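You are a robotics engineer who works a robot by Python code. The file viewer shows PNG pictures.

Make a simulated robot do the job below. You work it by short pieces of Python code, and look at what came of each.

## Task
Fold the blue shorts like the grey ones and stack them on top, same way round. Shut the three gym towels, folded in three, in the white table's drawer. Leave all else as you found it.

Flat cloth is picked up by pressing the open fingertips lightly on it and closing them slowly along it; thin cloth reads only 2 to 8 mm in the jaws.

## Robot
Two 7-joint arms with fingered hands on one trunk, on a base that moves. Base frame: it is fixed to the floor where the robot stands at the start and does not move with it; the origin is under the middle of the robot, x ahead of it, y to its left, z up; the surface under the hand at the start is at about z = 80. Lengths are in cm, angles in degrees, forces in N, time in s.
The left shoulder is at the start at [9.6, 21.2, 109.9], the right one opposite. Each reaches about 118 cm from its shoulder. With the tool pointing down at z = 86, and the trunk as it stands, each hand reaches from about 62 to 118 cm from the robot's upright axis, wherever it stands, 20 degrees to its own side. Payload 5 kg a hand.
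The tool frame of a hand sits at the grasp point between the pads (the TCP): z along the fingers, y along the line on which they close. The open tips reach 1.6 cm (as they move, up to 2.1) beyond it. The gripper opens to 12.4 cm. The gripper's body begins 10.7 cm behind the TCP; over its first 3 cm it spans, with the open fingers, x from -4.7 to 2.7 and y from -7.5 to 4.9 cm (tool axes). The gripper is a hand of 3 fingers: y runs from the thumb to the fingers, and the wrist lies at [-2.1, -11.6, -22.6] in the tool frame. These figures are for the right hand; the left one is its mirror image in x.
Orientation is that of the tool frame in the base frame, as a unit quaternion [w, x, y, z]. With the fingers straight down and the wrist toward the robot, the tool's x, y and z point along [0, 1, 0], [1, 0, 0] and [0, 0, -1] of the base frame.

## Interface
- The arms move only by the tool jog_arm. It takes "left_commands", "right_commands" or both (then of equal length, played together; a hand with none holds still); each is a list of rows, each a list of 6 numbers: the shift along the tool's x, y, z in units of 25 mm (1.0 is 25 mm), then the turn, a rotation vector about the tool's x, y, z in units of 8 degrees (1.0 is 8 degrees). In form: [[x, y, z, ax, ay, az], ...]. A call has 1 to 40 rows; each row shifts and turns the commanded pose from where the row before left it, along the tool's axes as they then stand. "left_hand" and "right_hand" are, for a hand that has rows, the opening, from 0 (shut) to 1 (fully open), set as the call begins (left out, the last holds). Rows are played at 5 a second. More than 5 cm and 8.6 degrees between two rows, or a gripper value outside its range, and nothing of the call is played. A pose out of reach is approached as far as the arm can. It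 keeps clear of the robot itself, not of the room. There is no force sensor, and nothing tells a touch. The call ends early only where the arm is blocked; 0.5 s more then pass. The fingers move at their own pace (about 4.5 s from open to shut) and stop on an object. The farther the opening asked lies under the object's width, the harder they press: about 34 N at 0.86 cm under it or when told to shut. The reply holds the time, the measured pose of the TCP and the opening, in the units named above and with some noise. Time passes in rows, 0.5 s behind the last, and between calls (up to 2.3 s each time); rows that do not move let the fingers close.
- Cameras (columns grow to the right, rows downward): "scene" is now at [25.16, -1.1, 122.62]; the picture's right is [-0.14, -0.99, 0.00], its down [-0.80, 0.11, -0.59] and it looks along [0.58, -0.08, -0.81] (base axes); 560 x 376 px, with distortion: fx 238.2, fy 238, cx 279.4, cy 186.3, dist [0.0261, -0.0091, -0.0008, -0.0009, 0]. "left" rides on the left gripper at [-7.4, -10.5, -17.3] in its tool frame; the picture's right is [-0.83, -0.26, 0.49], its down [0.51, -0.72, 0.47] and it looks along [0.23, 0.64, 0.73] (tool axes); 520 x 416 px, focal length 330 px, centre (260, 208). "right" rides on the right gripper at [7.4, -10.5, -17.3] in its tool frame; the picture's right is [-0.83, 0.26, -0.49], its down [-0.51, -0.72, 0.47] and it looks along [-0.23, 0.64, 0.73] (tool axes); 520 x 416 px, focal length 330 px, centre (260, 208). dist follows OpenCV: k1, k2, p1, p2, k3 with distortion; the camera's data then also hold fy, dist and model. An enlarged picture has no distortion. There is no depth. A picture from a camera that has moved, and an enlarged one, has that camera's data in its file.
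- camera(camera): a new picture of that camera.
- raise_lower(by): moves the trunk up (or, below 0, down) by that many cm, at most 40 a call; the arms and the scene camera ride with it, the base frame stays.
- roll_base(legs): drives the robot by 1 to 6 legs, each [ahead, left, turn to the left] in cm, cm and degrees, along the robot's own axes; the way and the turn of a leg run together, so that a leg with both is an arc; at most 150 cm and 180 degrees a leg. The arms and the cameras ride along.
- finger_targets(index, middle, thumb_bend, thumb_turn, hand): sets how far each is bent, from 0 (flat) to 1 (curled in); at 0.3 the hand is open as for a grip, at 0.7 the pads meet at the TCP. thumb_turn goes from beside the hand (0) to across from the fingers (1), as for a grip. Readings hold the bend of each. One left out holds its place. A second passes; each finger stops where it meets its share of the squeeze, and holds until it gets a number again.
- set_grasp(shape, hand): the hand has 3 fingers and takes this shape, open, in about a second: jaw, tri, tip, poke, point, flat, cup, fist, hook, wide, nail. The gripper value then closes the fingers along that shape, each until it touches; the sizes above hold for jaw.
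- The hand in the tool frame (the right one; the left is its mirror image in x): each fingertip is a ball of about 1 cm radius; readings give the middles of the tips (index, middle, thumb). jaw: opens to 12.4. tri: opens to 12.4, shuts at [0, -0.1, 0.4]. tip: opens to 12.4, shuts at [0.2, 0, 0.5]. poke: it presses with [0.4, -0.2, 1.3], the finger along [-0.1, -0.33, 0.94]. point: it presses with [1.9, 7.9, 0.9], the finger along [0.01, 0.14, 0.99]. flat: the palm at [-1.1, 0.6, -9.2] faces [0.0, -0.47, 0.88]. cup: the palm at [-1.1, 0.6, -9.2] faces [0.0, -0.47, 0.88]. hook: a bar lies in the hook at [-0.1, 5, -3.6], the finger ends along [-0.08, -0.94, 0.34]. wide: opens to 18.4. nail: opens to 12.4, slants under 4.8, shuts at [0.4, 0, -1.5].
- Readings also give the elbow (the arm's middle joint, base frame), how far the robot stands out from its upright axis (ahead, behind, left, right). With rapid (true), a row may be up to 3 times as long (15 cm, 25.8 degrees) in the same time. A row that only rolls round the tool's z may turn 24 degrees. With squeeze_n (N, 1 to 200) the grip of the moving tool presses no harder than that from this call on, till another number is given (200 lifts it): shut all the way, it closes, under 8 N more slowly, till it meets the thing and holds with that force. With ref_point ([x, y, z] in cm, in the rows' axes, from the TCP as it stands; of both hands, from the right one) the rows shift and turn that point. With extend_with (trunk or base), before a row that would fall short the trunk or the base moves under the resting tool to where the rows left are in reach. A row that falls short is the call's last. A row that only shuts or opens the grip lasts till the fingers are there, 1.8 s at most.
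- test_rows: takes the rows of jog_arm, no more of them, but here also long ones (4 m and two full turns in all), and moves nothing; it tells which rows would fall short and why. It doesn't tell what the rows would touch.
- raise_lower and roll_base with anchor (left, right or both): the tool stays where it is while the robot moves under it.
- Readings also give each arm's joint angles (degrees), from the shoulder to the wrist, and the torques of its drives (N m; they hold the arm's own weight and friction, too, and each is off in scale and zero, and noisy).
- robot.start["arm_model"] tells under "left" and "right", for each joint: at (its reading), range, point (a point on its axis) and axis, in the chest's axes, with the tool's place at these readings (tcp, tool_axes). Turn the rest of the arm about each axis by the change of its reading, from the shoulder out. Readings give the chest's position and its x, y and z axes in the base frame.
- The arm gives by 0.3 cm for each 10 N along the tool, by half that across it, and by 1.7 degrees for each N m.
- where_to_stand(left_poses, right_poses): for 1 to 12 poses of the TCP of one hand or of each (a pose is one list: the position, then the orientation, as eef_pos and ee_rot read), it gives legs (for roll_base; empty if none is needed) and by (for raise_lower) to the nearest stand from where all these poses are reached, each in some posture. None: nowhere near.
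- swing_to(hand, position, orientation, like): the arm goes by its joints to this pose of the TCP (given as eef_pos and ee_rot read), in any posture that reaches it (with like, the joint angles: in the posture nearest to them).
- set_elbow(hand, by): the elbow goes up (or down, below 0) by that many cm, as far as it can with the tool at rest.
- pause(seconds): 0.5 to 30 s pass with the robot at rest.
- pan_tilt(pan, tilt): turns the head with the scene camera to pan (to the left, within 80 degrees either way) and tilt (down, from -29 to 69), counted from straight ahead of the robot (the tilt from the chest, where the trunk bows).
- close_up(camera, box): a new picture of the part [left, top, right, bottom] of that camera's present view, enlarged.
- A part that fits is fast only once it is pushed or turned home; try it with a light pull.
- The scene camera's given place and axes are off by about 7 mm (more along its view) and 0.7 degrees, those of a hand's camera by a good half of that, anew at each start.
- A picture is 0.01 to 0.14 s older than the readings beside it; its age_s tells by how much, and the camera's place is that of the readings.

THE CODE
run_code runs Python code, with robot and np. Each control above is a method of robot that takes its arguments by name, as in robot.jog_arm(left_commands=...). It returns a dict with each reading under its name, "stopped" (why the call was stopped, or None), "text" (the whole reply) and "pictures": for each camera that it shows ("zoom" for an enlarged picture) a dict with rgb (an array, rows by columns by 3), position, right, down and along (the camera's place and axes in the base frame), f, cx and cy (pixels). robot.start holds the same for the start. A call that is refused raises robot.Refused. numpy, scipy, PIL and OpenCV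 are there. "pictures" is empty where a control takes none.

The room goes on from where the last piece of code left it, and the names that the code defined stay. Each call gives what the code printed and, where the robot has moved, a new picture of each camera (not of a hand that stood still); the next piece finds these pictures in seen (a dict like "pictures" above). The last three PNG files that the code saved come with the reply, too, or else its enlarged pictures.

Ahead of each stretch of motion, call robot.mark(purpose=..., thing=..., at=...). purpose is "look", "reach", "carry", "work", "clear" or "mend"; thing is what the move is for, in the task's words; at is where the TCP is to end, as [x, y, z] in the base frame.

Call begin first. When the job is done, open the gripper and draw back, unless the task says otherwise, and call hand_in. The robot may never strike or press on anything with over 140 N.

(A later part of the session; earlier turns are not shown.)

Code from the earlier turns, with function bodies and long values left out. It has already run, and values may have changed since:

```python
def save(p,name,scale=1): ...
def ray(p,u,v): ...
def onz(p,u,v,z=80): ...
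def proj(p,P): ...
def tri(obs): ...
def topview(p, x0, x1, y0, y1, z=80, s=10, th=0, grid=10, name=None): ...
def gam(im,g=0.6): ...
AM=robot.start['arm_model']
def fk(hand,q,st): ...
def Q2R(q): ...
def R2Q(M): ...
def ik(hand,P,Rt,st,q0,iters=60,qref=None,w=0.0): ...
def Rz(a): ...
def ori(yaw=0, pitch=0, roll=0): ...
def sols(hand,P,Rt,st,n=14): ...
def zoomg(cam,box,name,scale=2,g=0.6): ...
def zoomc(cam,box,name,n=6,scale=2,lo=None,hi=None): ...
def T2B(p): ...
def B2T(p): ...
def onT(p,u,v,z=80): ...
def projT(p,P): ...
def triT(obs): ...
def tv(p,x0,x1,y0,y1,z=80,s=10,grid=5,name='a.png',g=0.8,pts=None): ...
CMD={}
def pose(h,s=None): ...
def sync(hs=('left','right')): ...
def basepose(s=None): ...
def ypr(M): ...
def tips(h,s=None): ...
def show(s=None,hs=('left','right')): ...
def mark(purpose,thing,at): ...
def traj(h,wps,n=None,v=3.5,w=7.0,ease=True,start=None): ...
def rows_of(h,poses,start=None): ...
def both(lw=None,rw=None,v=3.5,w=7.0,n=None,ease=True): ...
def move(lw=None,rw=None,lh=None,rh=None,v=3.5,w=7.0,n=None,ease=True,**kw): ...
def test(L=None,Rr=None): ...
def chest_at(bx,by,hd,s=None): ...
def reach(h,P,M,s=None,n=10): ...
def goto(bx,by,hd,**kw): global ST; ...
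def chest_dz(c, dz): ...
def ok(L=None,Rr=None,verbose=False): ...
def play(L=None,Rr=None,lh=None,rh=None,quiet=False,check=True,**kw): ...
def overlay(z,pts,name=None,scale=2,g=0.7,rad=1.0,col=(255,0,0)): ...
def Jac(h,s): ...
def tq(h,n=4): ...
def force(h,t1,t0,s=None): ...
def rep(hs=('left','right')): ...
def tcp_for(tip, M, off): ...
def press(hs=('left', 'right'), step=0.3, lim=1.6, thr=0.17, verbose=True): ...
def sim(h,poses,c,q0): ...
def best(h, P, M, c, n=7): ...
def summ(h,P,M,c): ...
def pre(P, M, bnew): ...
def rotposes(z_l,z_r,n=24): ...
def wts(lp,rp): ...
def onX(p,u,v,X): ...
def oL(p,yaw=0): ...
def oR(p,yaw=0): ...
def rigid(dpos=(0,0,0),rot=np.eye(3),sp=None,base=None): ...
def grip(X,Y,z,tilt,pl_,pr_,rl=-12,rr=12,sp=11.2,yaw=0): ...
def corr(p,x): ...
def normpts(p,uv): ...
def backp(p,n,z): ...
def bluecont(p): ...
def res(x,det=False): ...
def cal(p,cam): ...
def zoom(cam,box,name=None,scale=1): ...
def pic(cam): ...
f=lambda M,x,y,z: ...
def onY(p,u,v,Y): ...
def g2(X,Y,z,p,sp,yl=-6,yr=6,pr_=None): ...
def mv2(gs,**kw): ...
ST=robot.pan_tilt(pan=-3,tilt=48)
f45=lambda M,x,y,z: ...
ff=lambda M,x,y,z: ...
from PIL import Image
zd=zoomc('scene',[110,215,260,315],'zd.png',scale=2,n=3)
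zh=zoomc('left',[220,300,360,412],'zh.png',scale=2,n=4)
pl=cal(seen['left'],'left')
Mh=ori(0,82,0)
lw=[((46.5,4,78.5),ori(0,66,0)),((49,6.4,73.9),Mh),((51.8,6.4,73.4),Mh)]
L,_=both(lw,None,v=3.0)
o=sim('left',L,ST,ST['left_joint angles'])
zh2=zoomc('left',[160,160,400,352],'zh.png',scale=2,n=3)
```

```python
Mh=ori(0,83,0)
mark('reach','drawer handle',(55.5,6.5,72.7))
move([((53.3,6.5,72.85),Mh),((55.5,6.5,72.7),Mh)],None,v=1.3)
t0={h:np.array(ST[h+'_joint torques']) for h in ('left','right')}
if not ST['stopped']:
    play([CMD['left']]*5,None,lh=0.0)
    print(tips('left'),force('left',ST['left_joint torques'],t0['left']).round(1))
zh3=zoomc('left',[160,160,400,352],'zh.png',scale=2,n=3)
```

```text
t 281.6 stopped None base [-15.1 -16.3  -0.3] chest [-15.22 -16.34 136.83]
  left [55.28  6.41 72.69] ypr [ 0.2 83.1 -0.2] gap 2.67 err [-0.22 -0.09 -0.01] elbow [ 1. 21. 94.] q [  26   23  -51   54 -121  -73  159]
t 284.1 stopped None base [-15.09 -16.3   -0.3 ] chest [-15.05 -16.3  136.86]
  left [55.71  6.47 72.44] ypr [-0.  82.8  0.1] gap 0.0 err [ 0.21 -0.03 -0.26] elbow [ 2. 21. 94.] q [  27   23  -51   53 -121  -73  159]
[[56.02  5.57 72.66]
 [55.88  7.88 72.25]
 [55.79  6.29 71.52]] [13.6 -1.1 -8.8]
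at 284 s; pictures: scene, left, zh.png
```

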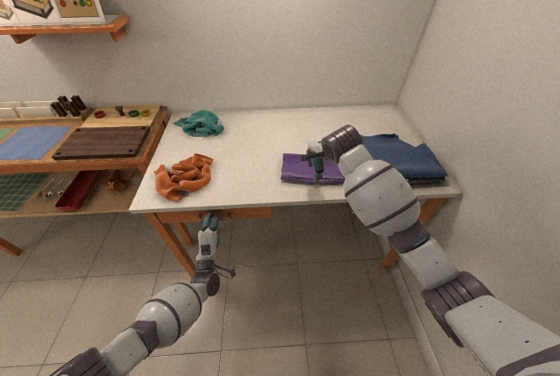

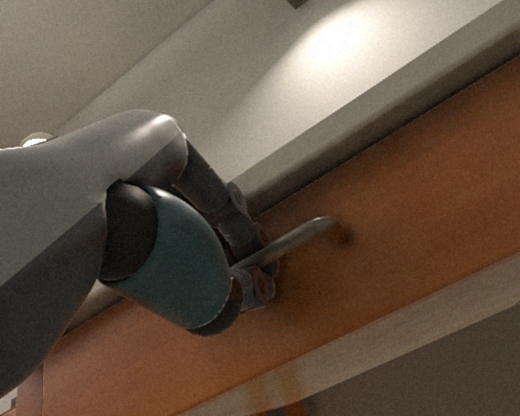

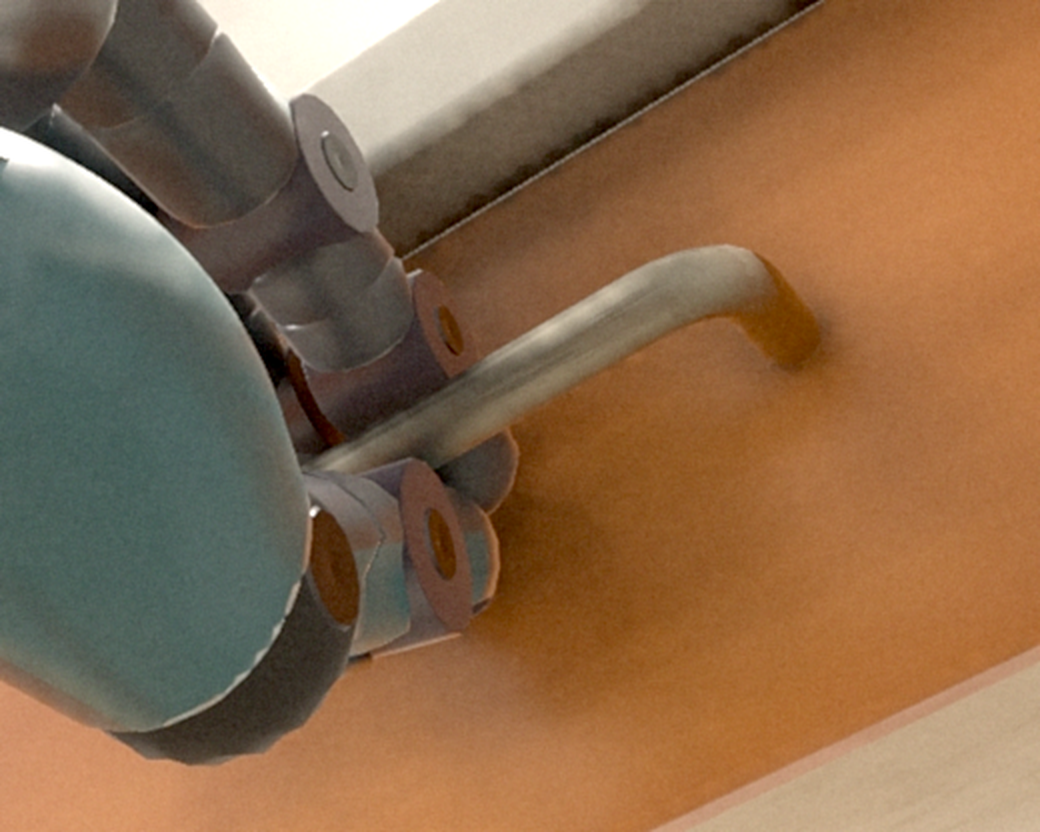

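```python
print(onT(zh3,745/2,250/2,72.75).round(2),onY(zh3,745/2,250/2,0.72).round(2),onY(zh3,793/2,340/2,0.72).round(2))
mark('work','drawer',(43.5,6.5,72.6))
move([((43.5,6.5,72.6),ori(0,78,0))],None,v=1.6)
print(tips('left'),force('left',ST['left_joint torques'],t0['left']).round(1))
zs=zoomc('scene',[130,180,300,294],'zs.png',scale=2,n=3)
```

```text
[54.77  0.38 72.75] [59.17  0.72 74.92] [58.89  0.72 73.02]
t 286.2 stopped None base [-15.09 -16.29  -0.3 ] chest [-15.06 -16.26 136.83]
  left [43.75  6.63 72.34] ypr [ 0.3 78.3 -0. ] gap 0.0 err [ 0.25  0.13 -0.26] elbow [-9. 27. 94.] q [  13   31  -49   74 -118  -71  149]
[[44.08  5.81 72.52]
 [43.88  8.04 72.09]
 [43.82  6.69 71.44]] [24.7  1.3 -8.2]
at 286 s; pictures: scene, left, zs.png
```

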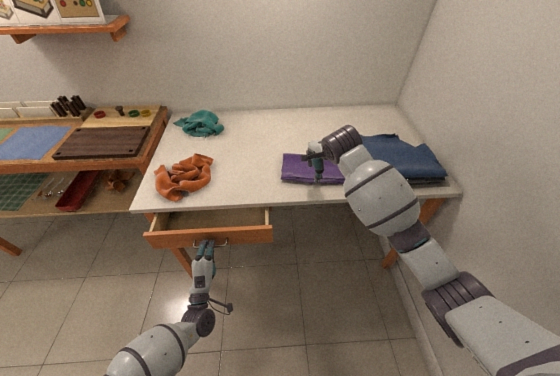

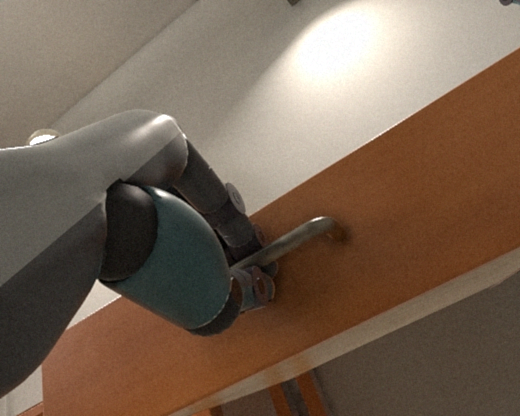

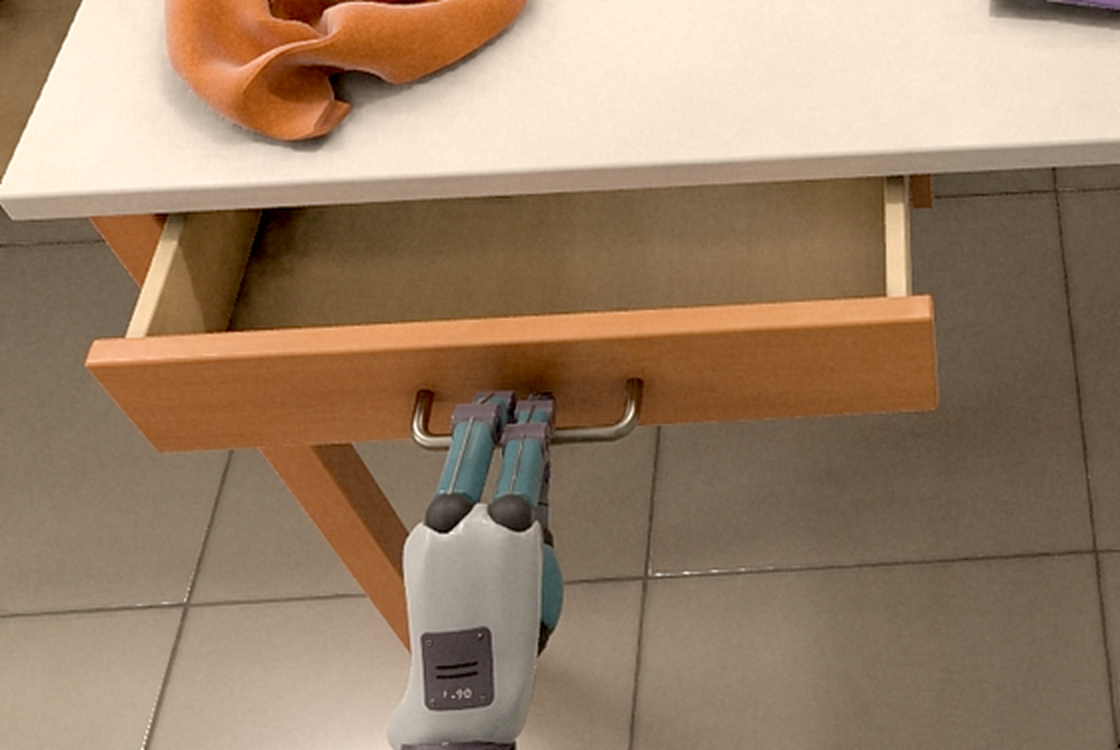

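```python
L,_=both([((31,6.5,72.45),ori(0,68,0)),((22,6.5,72.3),ori(0,60,0))],None,v=1.5)
o=sim('left',L,ST,ST['left_joint angles']);print([x[0].round() for x in o[::4]],o[-1][2].round())
print(ok(L,None,True))
mark('work','drawer',(22,6.5,72.3))
move([((29.5,6.5,72.45),ori(0,67,0))],None,v=1.6)
print(tips('left'),force('left',ST['left_joint torques'],t0['left']).round(1))
```

```text
[array([  12.,   32.,  -49.,   75., -117.,  -70.,  149.]), array([   7.,   35.,  -49.,   83., -115.,  -68.,  144.]), array([  -0.,   39.,  -48.,   91., -112.,  -67.,  140.]), array([  -6.,   42.,  -48.,   98., -109.,  -66.,  135.]), array([ -10.,   44.,  -48.,  102., -107.,  -66.,  133.])] [[-13.  -3. 136.]
 [-13.   5. 136.]
 [-17.  15. 127.]
 [-24.  36. 102.]
 [-18.  29.  91.]
 [ -3.   9.  74.]
 [  2.   9.  74.]]
every row is in reach
True
t 288.8 stopped None base [-15.09 -16.29  -0.3 ] chest [-15.05 -16.23 136.84]
  left [29.76  6.73 72.07] ypr [ 0.6 67.1 -0.6] gap 0.0 err [ 0.26  0.23 -0.38] elbow [-19.  33.  98.] q [  -2   40  -48   93 -111  -67  139]
[[30.11  5.91 72.19]
 [29.84  8.14 71.79]
 [29.65  6.79 71.17]] [ 44.    0.2 -15.5]
at 289 s; pictures: scene, left
```

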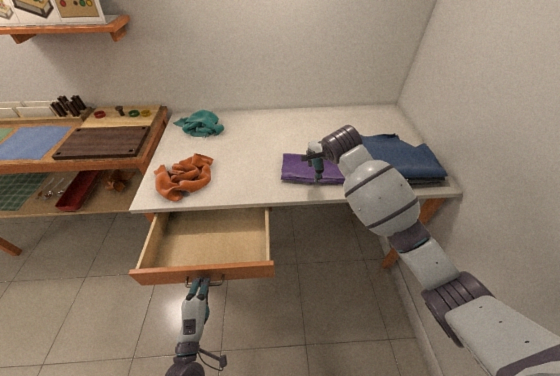

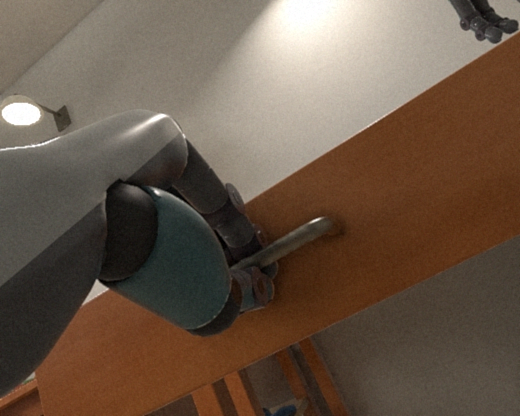

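```python
move([((22,6.6,72.0),ori(0,61,0))],None,v=1.0)
zs=zoomc('scene',[110,185,300,312],'zs.png',scale=2,n=4)
```

```text
t 290.9 stopped None base [-15.09 -16.3   -0.3 ] chest [-15.1  -16.26 136.82]
  left [22.27  6.7  71.83] ypr [-0.3 61.2  0.2] gap 0.0 err [ 0.27  0.1  -0.17] elbow [-24.  36. 101.] q [ -10   43  -48  100 -108  -67  135]
at 291 s; pictures: scene, left, zs.png
```

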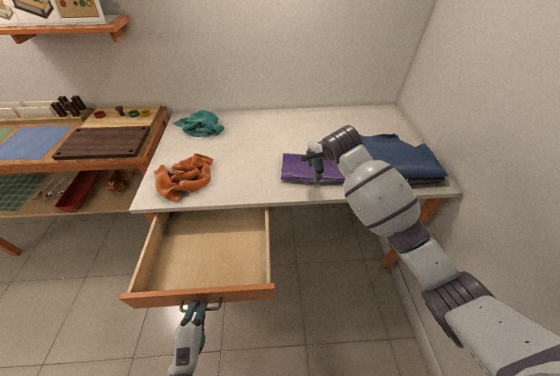

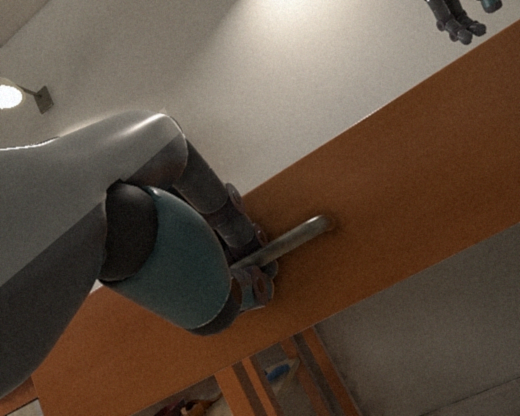

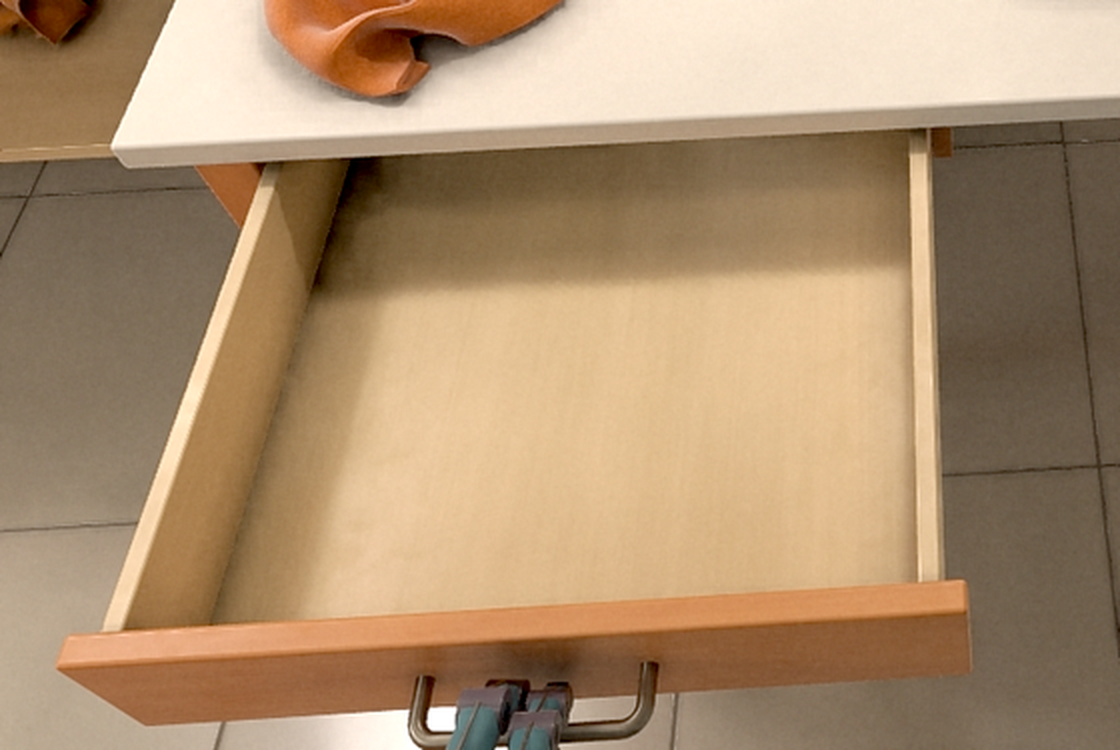

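```python
zdr=zs
for nm,u,v in [('front top outer L',57,668),('front top outer R',968,612),('front top inner L',67,636),('front top inner R',964,580)]:
    print(nm,onT(zs,u/2,v/2,77.6).round(1))
for z in (76,76.5,77):
  print(z,[onT(zs,u/2,v/2,z).round(1) for u,v in [(122,629),(279,163),(103,630),(917,582),(909,131),(942,581)]])
print('bottom outer',onX(zs,147/2,724/2,24.3).round(1),onX(zs,972/2,672/2,24.3).round(1))
for Y in (26,26.5,27): print('floor',Y,onY(zs,212/2,624/2,Y).round(1),onY(zs,316/2,285/2,Y).round(1),onY(zs,349/2,163/2,Y).round(1))
ps=pic('scene');pr=pic('right')
tv([ps,pr],50,92,-62,-12,z=81.5,s=14,name='a.png')
```

```text
front top outer L [24.5 29.6 77.6]
front top outer R [ 24.  -16.6  77.6]
front top inner L [26.  29.7 77.6]
front top inner R [ 25.6 -16.5  77.6]
76 [array([26.8, 27.9, 76. ]), array([57. , 27.9, 76. ]), array([26.8, 28.9, 76. ]), array([ 26.3, -13.9,  76. ]), array([ 56.5, -14.3,  76. ]), array([ 26.3, -15.3,  76. ])]
76.5 [array([26.6, 27.6, 76.5]), array([56.6, 27.6, 76.5]), array([26.6, 28.6, 76.5]), array([ 26.1, -14. ,  76.5]), array([ 56.2, -14.3,  76.5]), array([ 26.1, -15.3,  76.5])]
77 [array([26.4, 27.3, 77. ]), array([56.2, 27.3, 77. ]), array([26.4, 28.3, 77. ]), array([ 25.9, -14. ,  77. ]), array([ 55.8, -14.3,  77. ]), array([ 25.9, -15.3,  77. ])]
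bottom outer [24.3 29.1 68.5] [ 24.3 -16.6  67. ]
floor 26 [28.7 26.  70.8] [50.9 26.  70.3] [60.7 26.  70.7]
floor 26.5 [29.  26.5 69.8] [51.5 26.5 69.4] [61.4 26.5 69.8]
floor 27 [29.4 27.  68.9] [52.1 27.  68.4] [62.2 27.  68.8]
at 291 s; pictures: a.png
```

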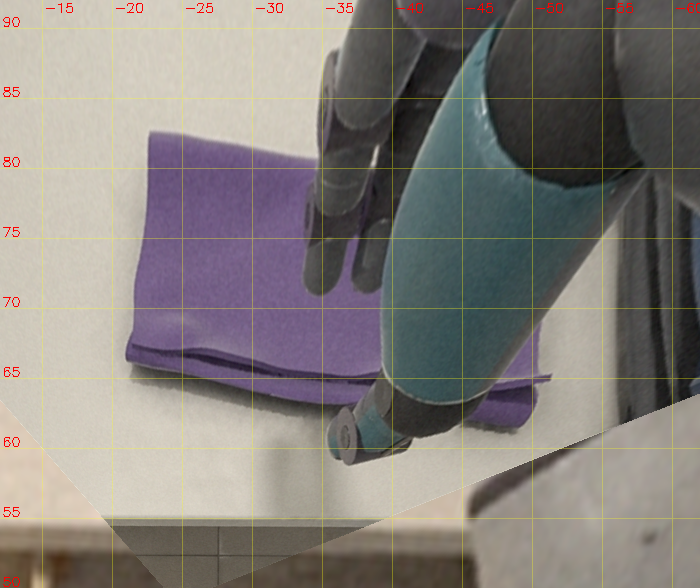

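```python
def fg(M,x,y,z,g,h='left'):
    return (tcp_for([x,y,z],M,[0.35 if h=='left' else -0.35,1.0+6.15*g,0.47]),M)
P0,M0=CMD['left'];zt=M0[:,2]
mark('clear','drawer',P0-4.5*zt)
play(traj('left',[(P0-0.7*zt+[0,0,-0.1],None)],n=6,ease=False),None,lh=0.24,quiet=True)
move([(P0-4.3*zt,ori(0,58,0)),((18.5,5.5,83),ori(-2,46,0))],None,v=2.6,quiet=True)
show()
Ml=ori(-14,0,0);Mr=ori(-2,0,0)
lw=[((30,-2,89),ori(-8,32,0)),((55,-20,89.5),ori(-13,8,0)),fg(Ml,70.3,-26,86.3,.6),fg(Ml,70.7,-26.2,83.3,.6)]
rw=[((61,-39,90),ori(0,2,0)),fg(Mr,67.5,-45.6,86,.6,'right'),fg(Mr,67.8,-45.9,82.7,.6,'right')]
L=traj('left',lw,v=3.6);Rr=traj('right',rw,n=len(L)-3)
o=sim('left',L,ST,ST['left_joint angles']);print([x[0].round() for x in o[::4]],o[-1][2].round())
if not ST['stopped']:
    mark('reach','purple towel',lw[-1][0])
    play(L,Rr+[Rr[-1]]*3,lh=0.6,rh=0.6)
    t0={h:np.array(ST[h+'_joint torques']) for h in ('left','right')}
    print(tips('left'),tips('right'))
```

```text
t 294.0 stopped None base [-15.09 -16.3   -0.3 ] chest [-15.17 -16.35 136.81]
  left [18.41  5.33 82.99] ypr [-1.8 45.8 -0.4] gap 3.12 err [-0.09 -0.17 -0.01] elbow [-26.  43. 110.] q [-20  55 -42 128 -84 -58 111]
  right [ 59.91 -33.34  90.58] ypr [ 3.9  3.1 -0.4] gap 5.6 err [-0.09 -0.03  0.04] elbow [ 10. -55.  98.] q [ 38  23 -26  99  17 -76  24]
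[array([-19.,  55., -42., 129., -82., -58., 110.]), array([ -3.,  52., -42., 137., -44., -54.,  78.]), array([ 22.,  40., -48., 129., -12., -64.,  56.]), array([ 41.,  25., -51., 110.,   7., -72.,  45.]), array([ 55.,  11., -52.,  78.,  19., -69.,  35.])] [[-13.  -4. 136.]
 [-13.   5. 136.]
 [ -3.   7. 126.]
 [ 22.   9. 104.]
 [ 34.   0. 103.]
 [ 55. -21. 106.]
 [ 59. -21. 102.]]
t 298.6 stopped None base [-15.09 -16.3   -0.3 ] chest [-15.23 -16.36 136.84]
  left [ 65.98 -25.5   83.9 ] ypr [-14.1   0.2   0. ] gap 7.21 err [-0.08 -0.09  0.13] elbow [ 22.   9. 104.] q [ 56   8 -52  72  19 -65  34]
  right [ 63.04 -45.39  83.19] ypr [-2.   0.1  0.1] gap 7.18 err [-0.08 -0.01  0.02] elbow [  9. -58.  99.] q [ 37  27 -21  86  21 -67  20]
[[ 70.09 -27.51  83.44]
 [ 70.83 -25.05  83.42]
 [ 61.37 -24.32  83.45]] [[ 67.76 -44.63  82.7 ]
 [ 67.69 -47.1   82.73]
 [ 58.26 -45.23  82.87]]
at 299 s; pictures: scene, right, left
```

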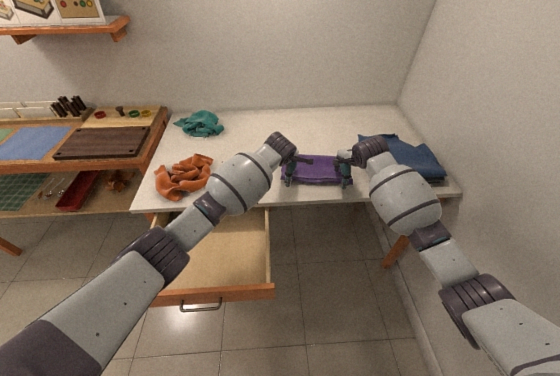

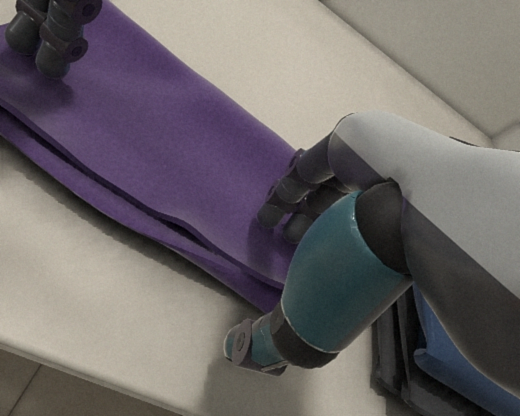

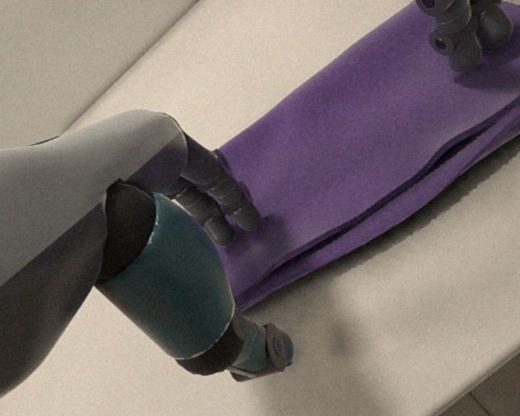

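```python
mark('work','purple towel',CMD['left'][0]-[0,0,1.2])
move([(CMD['left'][0]-[0,0,0.6],None)],[(CMD['right'][0]-[0,0,0.6],None)],n=1,quiet=True)
d=press(step=0.3,lim=1.2,thr=0.15)
print(d);print(tips('left'),tips('right'));show()
```

```text
left cmd z 82.87 lag 0.07 F [ 2.1 -0.4 -0.5]
right cmd z 82.27 lag 0.02 F [ 1.9 -0.2 -0.9]
left cmd z 82.57 lag 0.15 F [ 1.5 -0.1  1.4]
right cmd z 81.97 lag 0.1 F [ 1.2 -0.2  0.8]
left cmd z 82.27 lag 0.3 F [ 3.2 -0.4  3.9]
right cmd z 81.67 lag 0.21 F [2.5 0.2 3. ]
{'left': True, 'right': True}
[[ 70.24 -27.48  82.13]
 [ 70.86 -25.12  82.16]
 [ 61.31 -24.32  82.18]] [[ 67.75 -44.65  81.48]
 [ 67.69 -47.07  81.49]
 [ 58.11 -45.17  81.66]]
t 301.5 stopped None base [-15.09 -16.3   -0.3 ] chest [-15.36 -16.31 136.88]
  left [ 65.92 -25.48  82.67] ypr [-14.    0.6   0. ] gap 7.57 err [-0.14 -0.07  0.4 ] elbow [ 22.   9. 104.] q [ 55   8 -52  70  18 -63  34]
  right [ 62.99 -45.32  81.94] ypr [-2.   0.4  0.1] gap 7.36 err [-0.13  0.06  0.27] elbow [  9. -58.  99.] q [ 37  26 -21  85  21 -65  20]
at 301 s; pictures: scene, right, left
```

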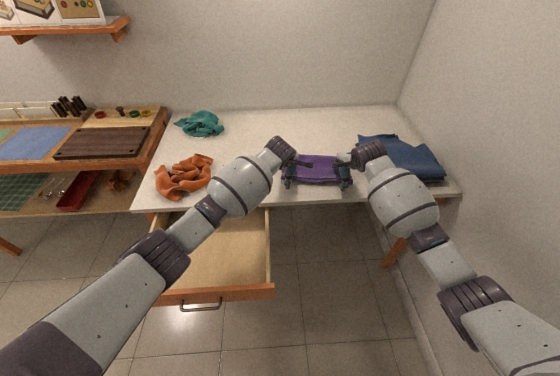

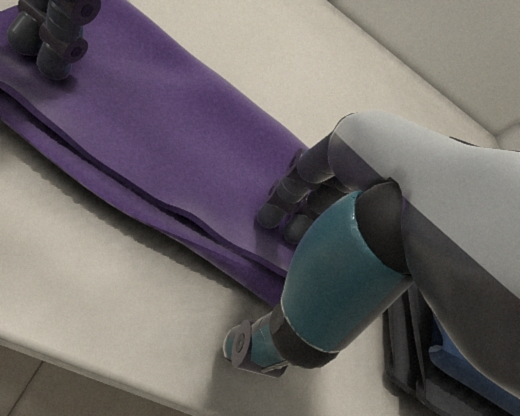

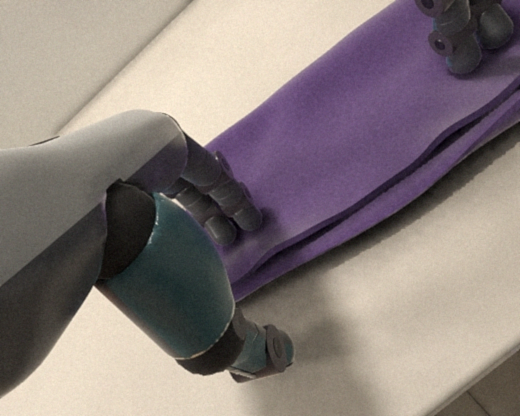

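```python
zL,zR=81.8,81.2
def dragposes(keys,n):
    # keys: (XL,YL,XR,YR,yawL,yawR,pitch,zL,zR,g) ; linear in between, by row counts n
    L=[];Rr=[]
    for a,b,m in zip(keys[:-1],keys[1:],n):
        for i in range(1,m+1):
            k=np.array(a)+(np.array(b)-np.array(a))*i/m
            L.append(fg(ori(k[4],k[6],0),k[0],k[1],k[7],k[9],'left'));Rr.append(fg(ori(k[5],k[6],0),k[2],k[3],k[8],k[9],'right'))
    return L,Rr
k0=(70.7,-26.2,67.8,-45.9,-14,-2,0,zL,zR,.6);k1=(62.6,-26,62.6,-45.9,-6,6,2,zL,zR,.6)
L,Rr=dragposes([k0,k1],[7])
mark('carry','purple towel',L[-1][0])
play(L,Rr)
print(tips('left'),tips('right'))
ps=pic('scene');tv([ps],45,85,-62,-12,z=81.5,s=14,name='a.png')
```

```text
t 303.5 stopped None base [-15.09 -16.3   -0.3 ] chest [-15.24 -16.34 136.83]
  left [ 57.89 -25.99  82.52] ypr [-6.2  2.5 -0.1] gap 7.33 err [ 0.   -0.13  0.41] elbow [17. 11. 99.] q [ 47  11 -53  86   7 -72  48]
  right [ 57.93 -46.06  81.78] ypr [5.9 2.5 0. ] gap 7.42 err [ 0.04 -0.02  0.27] elbow [  3. -62.  99.] q [ 30  32 -20  93  27 -62  14]
[[ 62.32 -27.26  82.14]
 [ 62.64 -25.07  82.28]
 [ 53.18 -25.47  81.87]] [[ 62.45 -44.86  81.51]
 [ 62.7  -47.12  81.46]
 [ 53.08 -46.58  81.32]]
at 303 s; pictures: scene, right, left, a.png
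```

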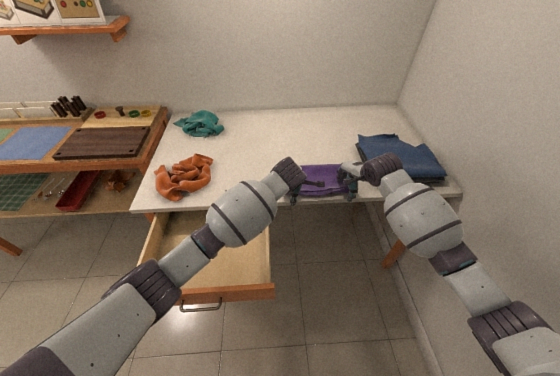

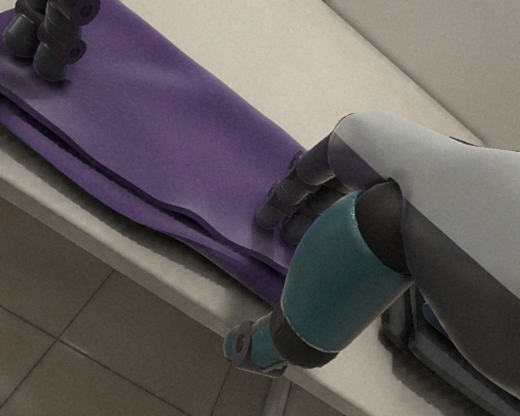

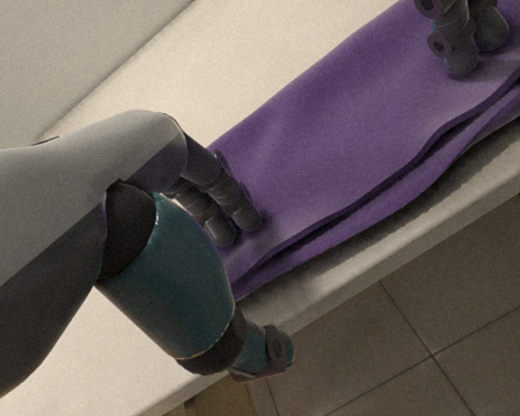

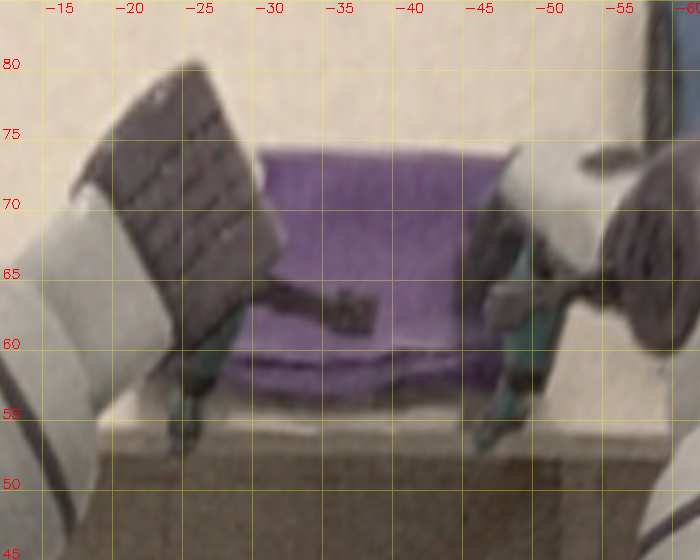

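```python
pl=pic('left');pr=pic('right')
a=tv([pl],52,70,-36,-18,z=81.7,s=28,grid=2,name=None,pts=[t[:2] for t in tips('left')])
b=tv([pr],52,70,-54,-36,z=81.3,s=28,grid=2,name=None,pts=[t[:2] for t in tips('right')])
Image.fromarray(np.hstack([a,b])).save('a.png')
```

```text
at 303 s; pictures: a.png
```

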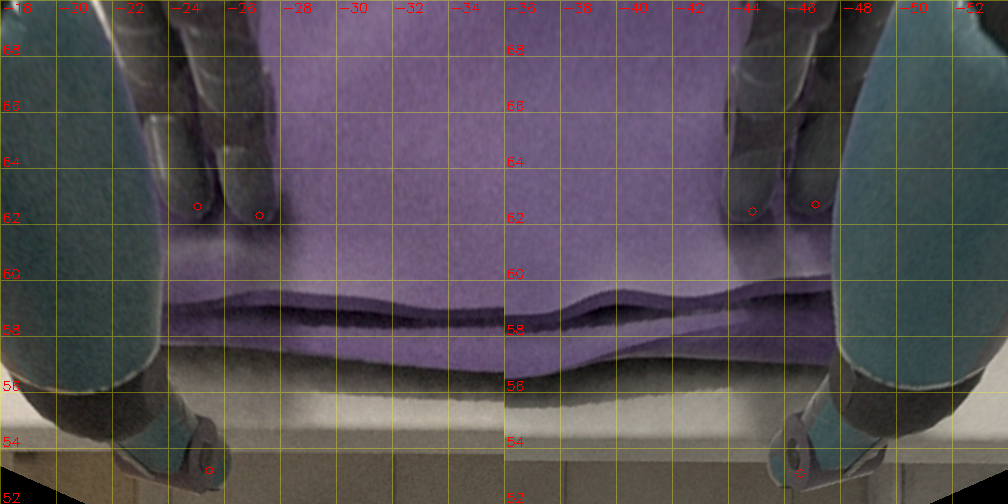

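```python
ka=(62.6,-26,62.6,-45.9,-6,6,2,zL+1.3,zR+1.3,.6)
kb=(64.0,-26,64.2,-45.9,-6,6,1,zL+1.3,zR+1.3,.6)
kc=(64.0,-26,64.2,-45.9,-6,6,1,zL,zR,.6)
kd=(62.4,-26,62.4,-45.9,-6,6,3,zL,zR,.6)
ke=(56.4,-26,56.4,-45.9,-6,6,48,zL,zR,.6)
L,Rr=dragposes([k1,ka,kb,kc,kc,kd,ke],[2,1,2,1,2,10])
o=sim('left',L,ST,ST['left_joint angles']);print(o[-1][0].round(),o[-1][2].round())
mark('carry','purple towel',L[-1][0])
play(L,Rr)
print(tips('left'),tips('right'))
zl=zoomc('left',[160,160,400,352],'zl.png',scale=2,n=2)
zr=zoomc('right',[120,160,360,352],'zr.png',scale=2,n=2)
```

```text
[ 28.  14. -58.  88. -65. -49.  92.] [[-13.  -4. 136.]
 [-13.   5. 136.]
 [ -9.   8. 123.]
 [  3.  14.  92.]
 [ 12.   3.  88.]
 [ 29. -21.  85.]
 [ 34. -22.  85.]]
t 307.6 stopped None base [-15.09 -16.3   -0.3 ] chest [-15.25 -16.33 136.82]
  left [ 52.85 -26.08  79.  ] ypr [-5.9 48.3 -0.1] gap 7.45 err [-0.04 -0.09  0.37] elbow [ 3. 14. 92.] q [ 28  15 -59  88 -65 -49  92]
  right [ 52.81 -45.91  78.3 ] ypr [ 6.5 48.  -0.4] gap 7.41 err [-0.09  0.    0.27] elbow [-15. -54.  91.] q [ 4 21 -5 94  4 -1 16]
[[ 56.21 -27.38  82.17]
 [ 56.42 -24.91  82.24]
 [ 50.03 -25.77  75.15]] [[ 56.23 -44.65  81.41]
 [ 56.59 -47.11  81.5 ]
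 [ 49.74 -46.27  74.5 ]]
at 308 s; pictures: scene, right, left, zl.png, zr.png
```

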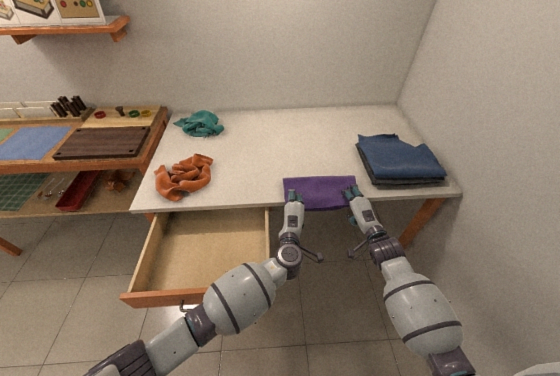

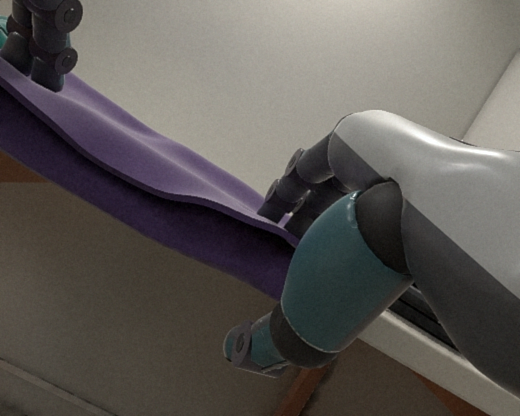

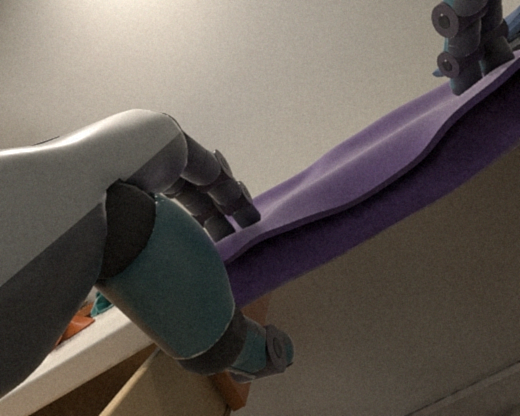

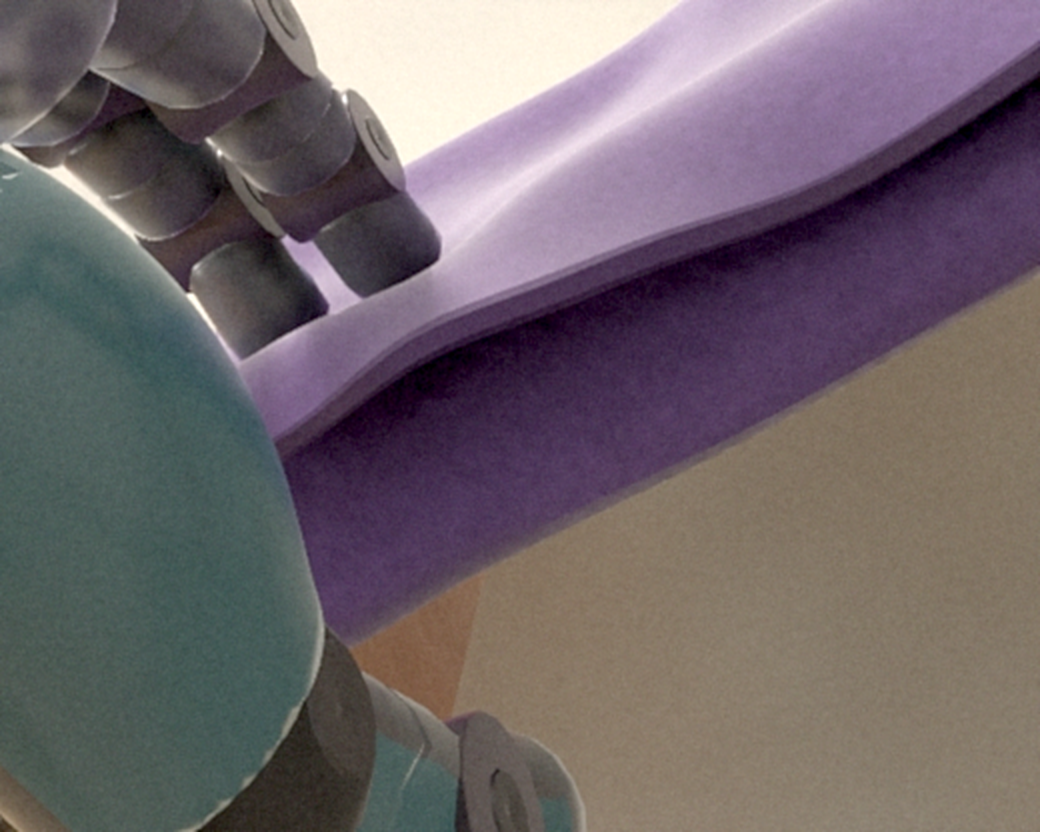

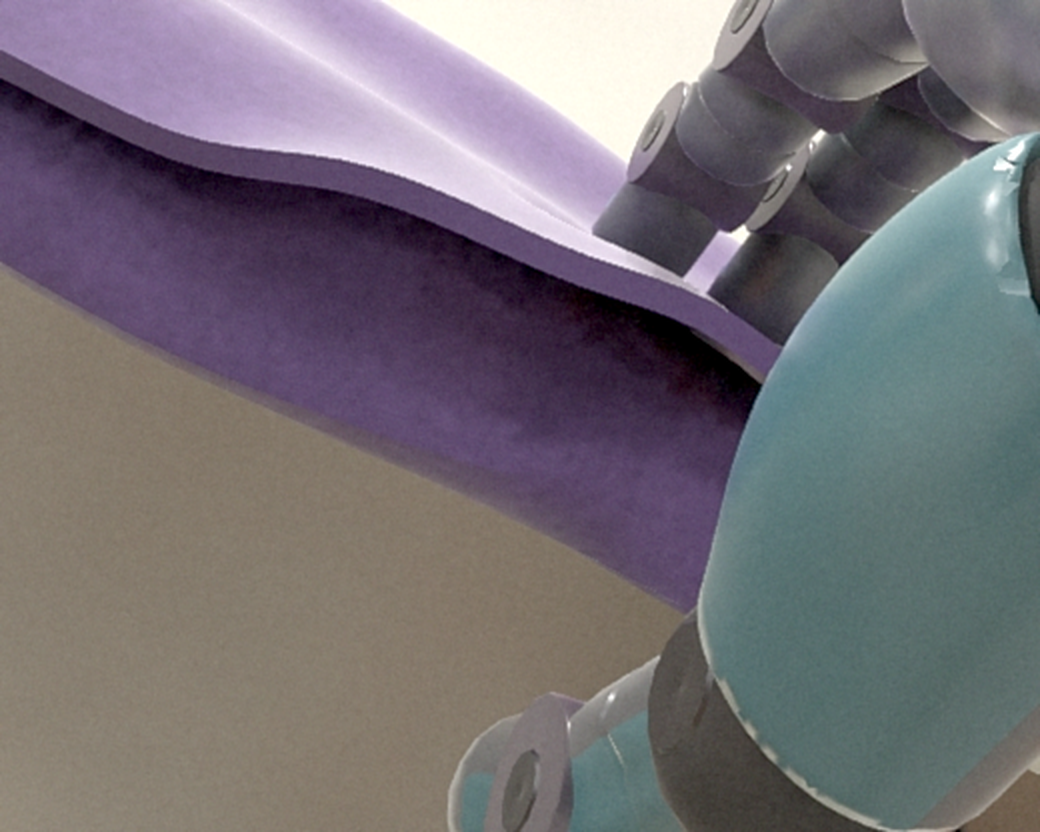

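```python
zs=zoomc('scene',[270,165,380,239],'zs.png',scale=2,n=4)
for X in (50.5,51.5,52.5,53.5):
    print(X,'L fold',onX(zl,400/2,620/2,X).round(1),'L top edge',onX(zl,440/2,320/2,X).round(1),'R fold',onX(zr,660/2,595/2,X).round(1),'R top',onX(zr,620/2,265/2,X).round(1))
```

```text
50.5 L fold [ 50.5 -25.8  78.1] L top edge [ 50.5 -28.3  81.2] R fold [ 50.5 -46.4  78.1] R top [ 50.5 -43.5  81.6]
51.5 L fold [ 51.5 -25.5  77.9] L top edge [ 51.5 -28.2  81.1] R fold [ 51.5 -46.7  77.9] R top [ 51.5 -43.7  81.6]
52.5 L fold [ 52.5 -25.2  77.6] L top edge [ 52.5 -28.   81.1] R fold [ 52.5 -47.   77.6] R top [ 52.5 -43.9  81.6]
53.5 L fold [ 53.5 -24.9  77.4] L top edge [ 53.5 -27.8  81. ] R fold [ 53.5 -47.3  77.4] R top [ 53.5 -44.   81.5]
at 308 s; pictures: zs.png
```

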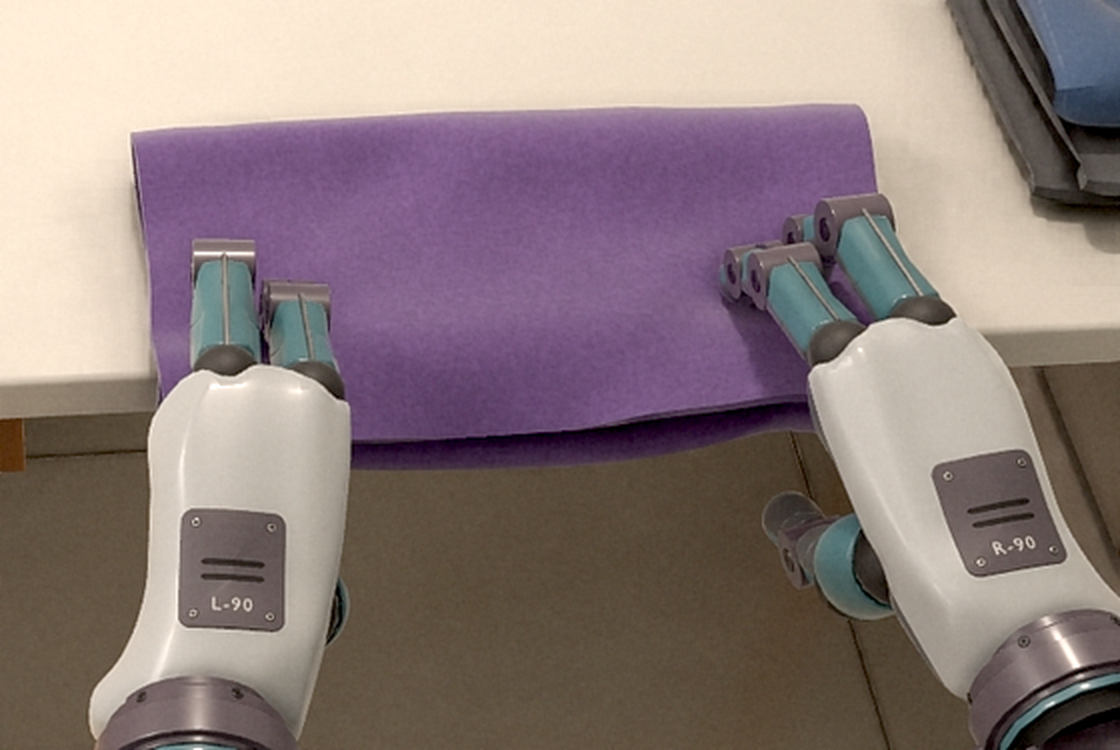

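```python
for z in (78,78.7,79.5):
    print(z,onT(zs,360/2,470/2,z).round(1),onT(zs,800/2,431/2,z).round(1))
print('top edge',onT(zs,360/2,441/2,81).round(1),onT(zs,800/2,397/2,81.6).round(1))
print('table edge',onT(zs,100/2,375/2,80).round(1),onT(zs,1050/2,326/2,80).round(1), 'far fold',onT(zs,132/2,132/2,82).round(1),onT(zs,860/2,105/2,82).round(1))
print(projT(zs,tips('right')[2]) )
```

```text
78 [ 51.8 -29.8  78. ] [ 52.3 -47.   78. ]
78.7 [ 51.3 -29.7  78.7] [ 51.8 -46.7  78.7]
79.5 [ 50.7 -29.6  79.5] [ 51.2 -46.4  79.5]
top edge [ 50.9 -29.5  81. ] [ 51.3 -45.9  81.6]
table edge [ 55.5 -20.2  80. ] [ 55.2 -57.1  80. ] far fold [ 66.5 -22.3  82. ] [ 65.7 -52.2  82. ]
[[390.84 270.12]]
at 308 s; pictures: none, as the robot has not moved
```

```python
def edgeclose(YL,YR,X0=56.4,p0=48,yl0=-6,g0=0.6,zl=zL,zr=zR,pl1=56,pr1=58,yl1=-2,X1=55.5):
    L=[];Rr=[]
    for i in range(1,15):
        g=max(0.09,g0-0.222*(0.2*i+0.2));a=min(1,i/5);b=np.clip((0.36-g)/0.27,0,1)
        X=X0+(X1-X0)*b;dz=0.45*b
        L.append(fg(ori(yl0+(yl1-yl0)*a,p0+(pl1-p0)*a,0),X,YL,zl+dz,g,'left'))
        Rr.append(fg(ori(6,p0+(pr1-p0)*a,0),X,YR,zr+dz,g,'right'))
    return L,Rr
L,Rr=edgeclose(-26,-45.9)
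print(np.array([p for p,m in L]).round(1)[[0,4,8,13]])
mark('reach','purple towel',L[-1][0])
play(L,Rr,lh=0.0,rh=0.0)
print(tips('left'),tips('right'))
zl=zoomc('left',[160,160,400,352],'zl.png',scale=2,n=2)
zr=zoomc('right',[120,160,360,352],'zr.png',scale=2,n=2)
```

```text
[[ 53.3 -26.1  78.9]
 [ 54.2 -26.3  79.6]
 [ 54.2 -26.3  80.8]
 [ 54.2 -26.3  81.2]]
t 311.4 stopped None base [-15.09 -16.3   -0.3 ] chest [-15.29 -16.33 136.84]
  left [ 54.11 -26.41  81.49] ypr [-1.9 56.2 -0.2] gap 1.2 err [-0.12 -0.11  0.27] elbow [ 4. 12. 92.] q [ 29  12 -60  85 -76 -55  99]
  right [ 54.19 -45.71  80.81] ypr [ 5.9 58.1  0.1] gap 0.86 err [-0.06 -0.03  0.23] elbow [-14. -52.  91.] q [ 5 18 -3 91  3 11 14]
[[ 55.17 -27.36  82.44]
 [ 55.27 -24.93  82.37]
 [ 53.36 -26.5   80.1 ]] [[ 55.22 -44.72  81.64]
 [ 55.48 -47.25  81.52]
 [ 53.45 -45.84  78.84]]
at 312 s; pictures: scene, right, left, zl.png, zr.png
```

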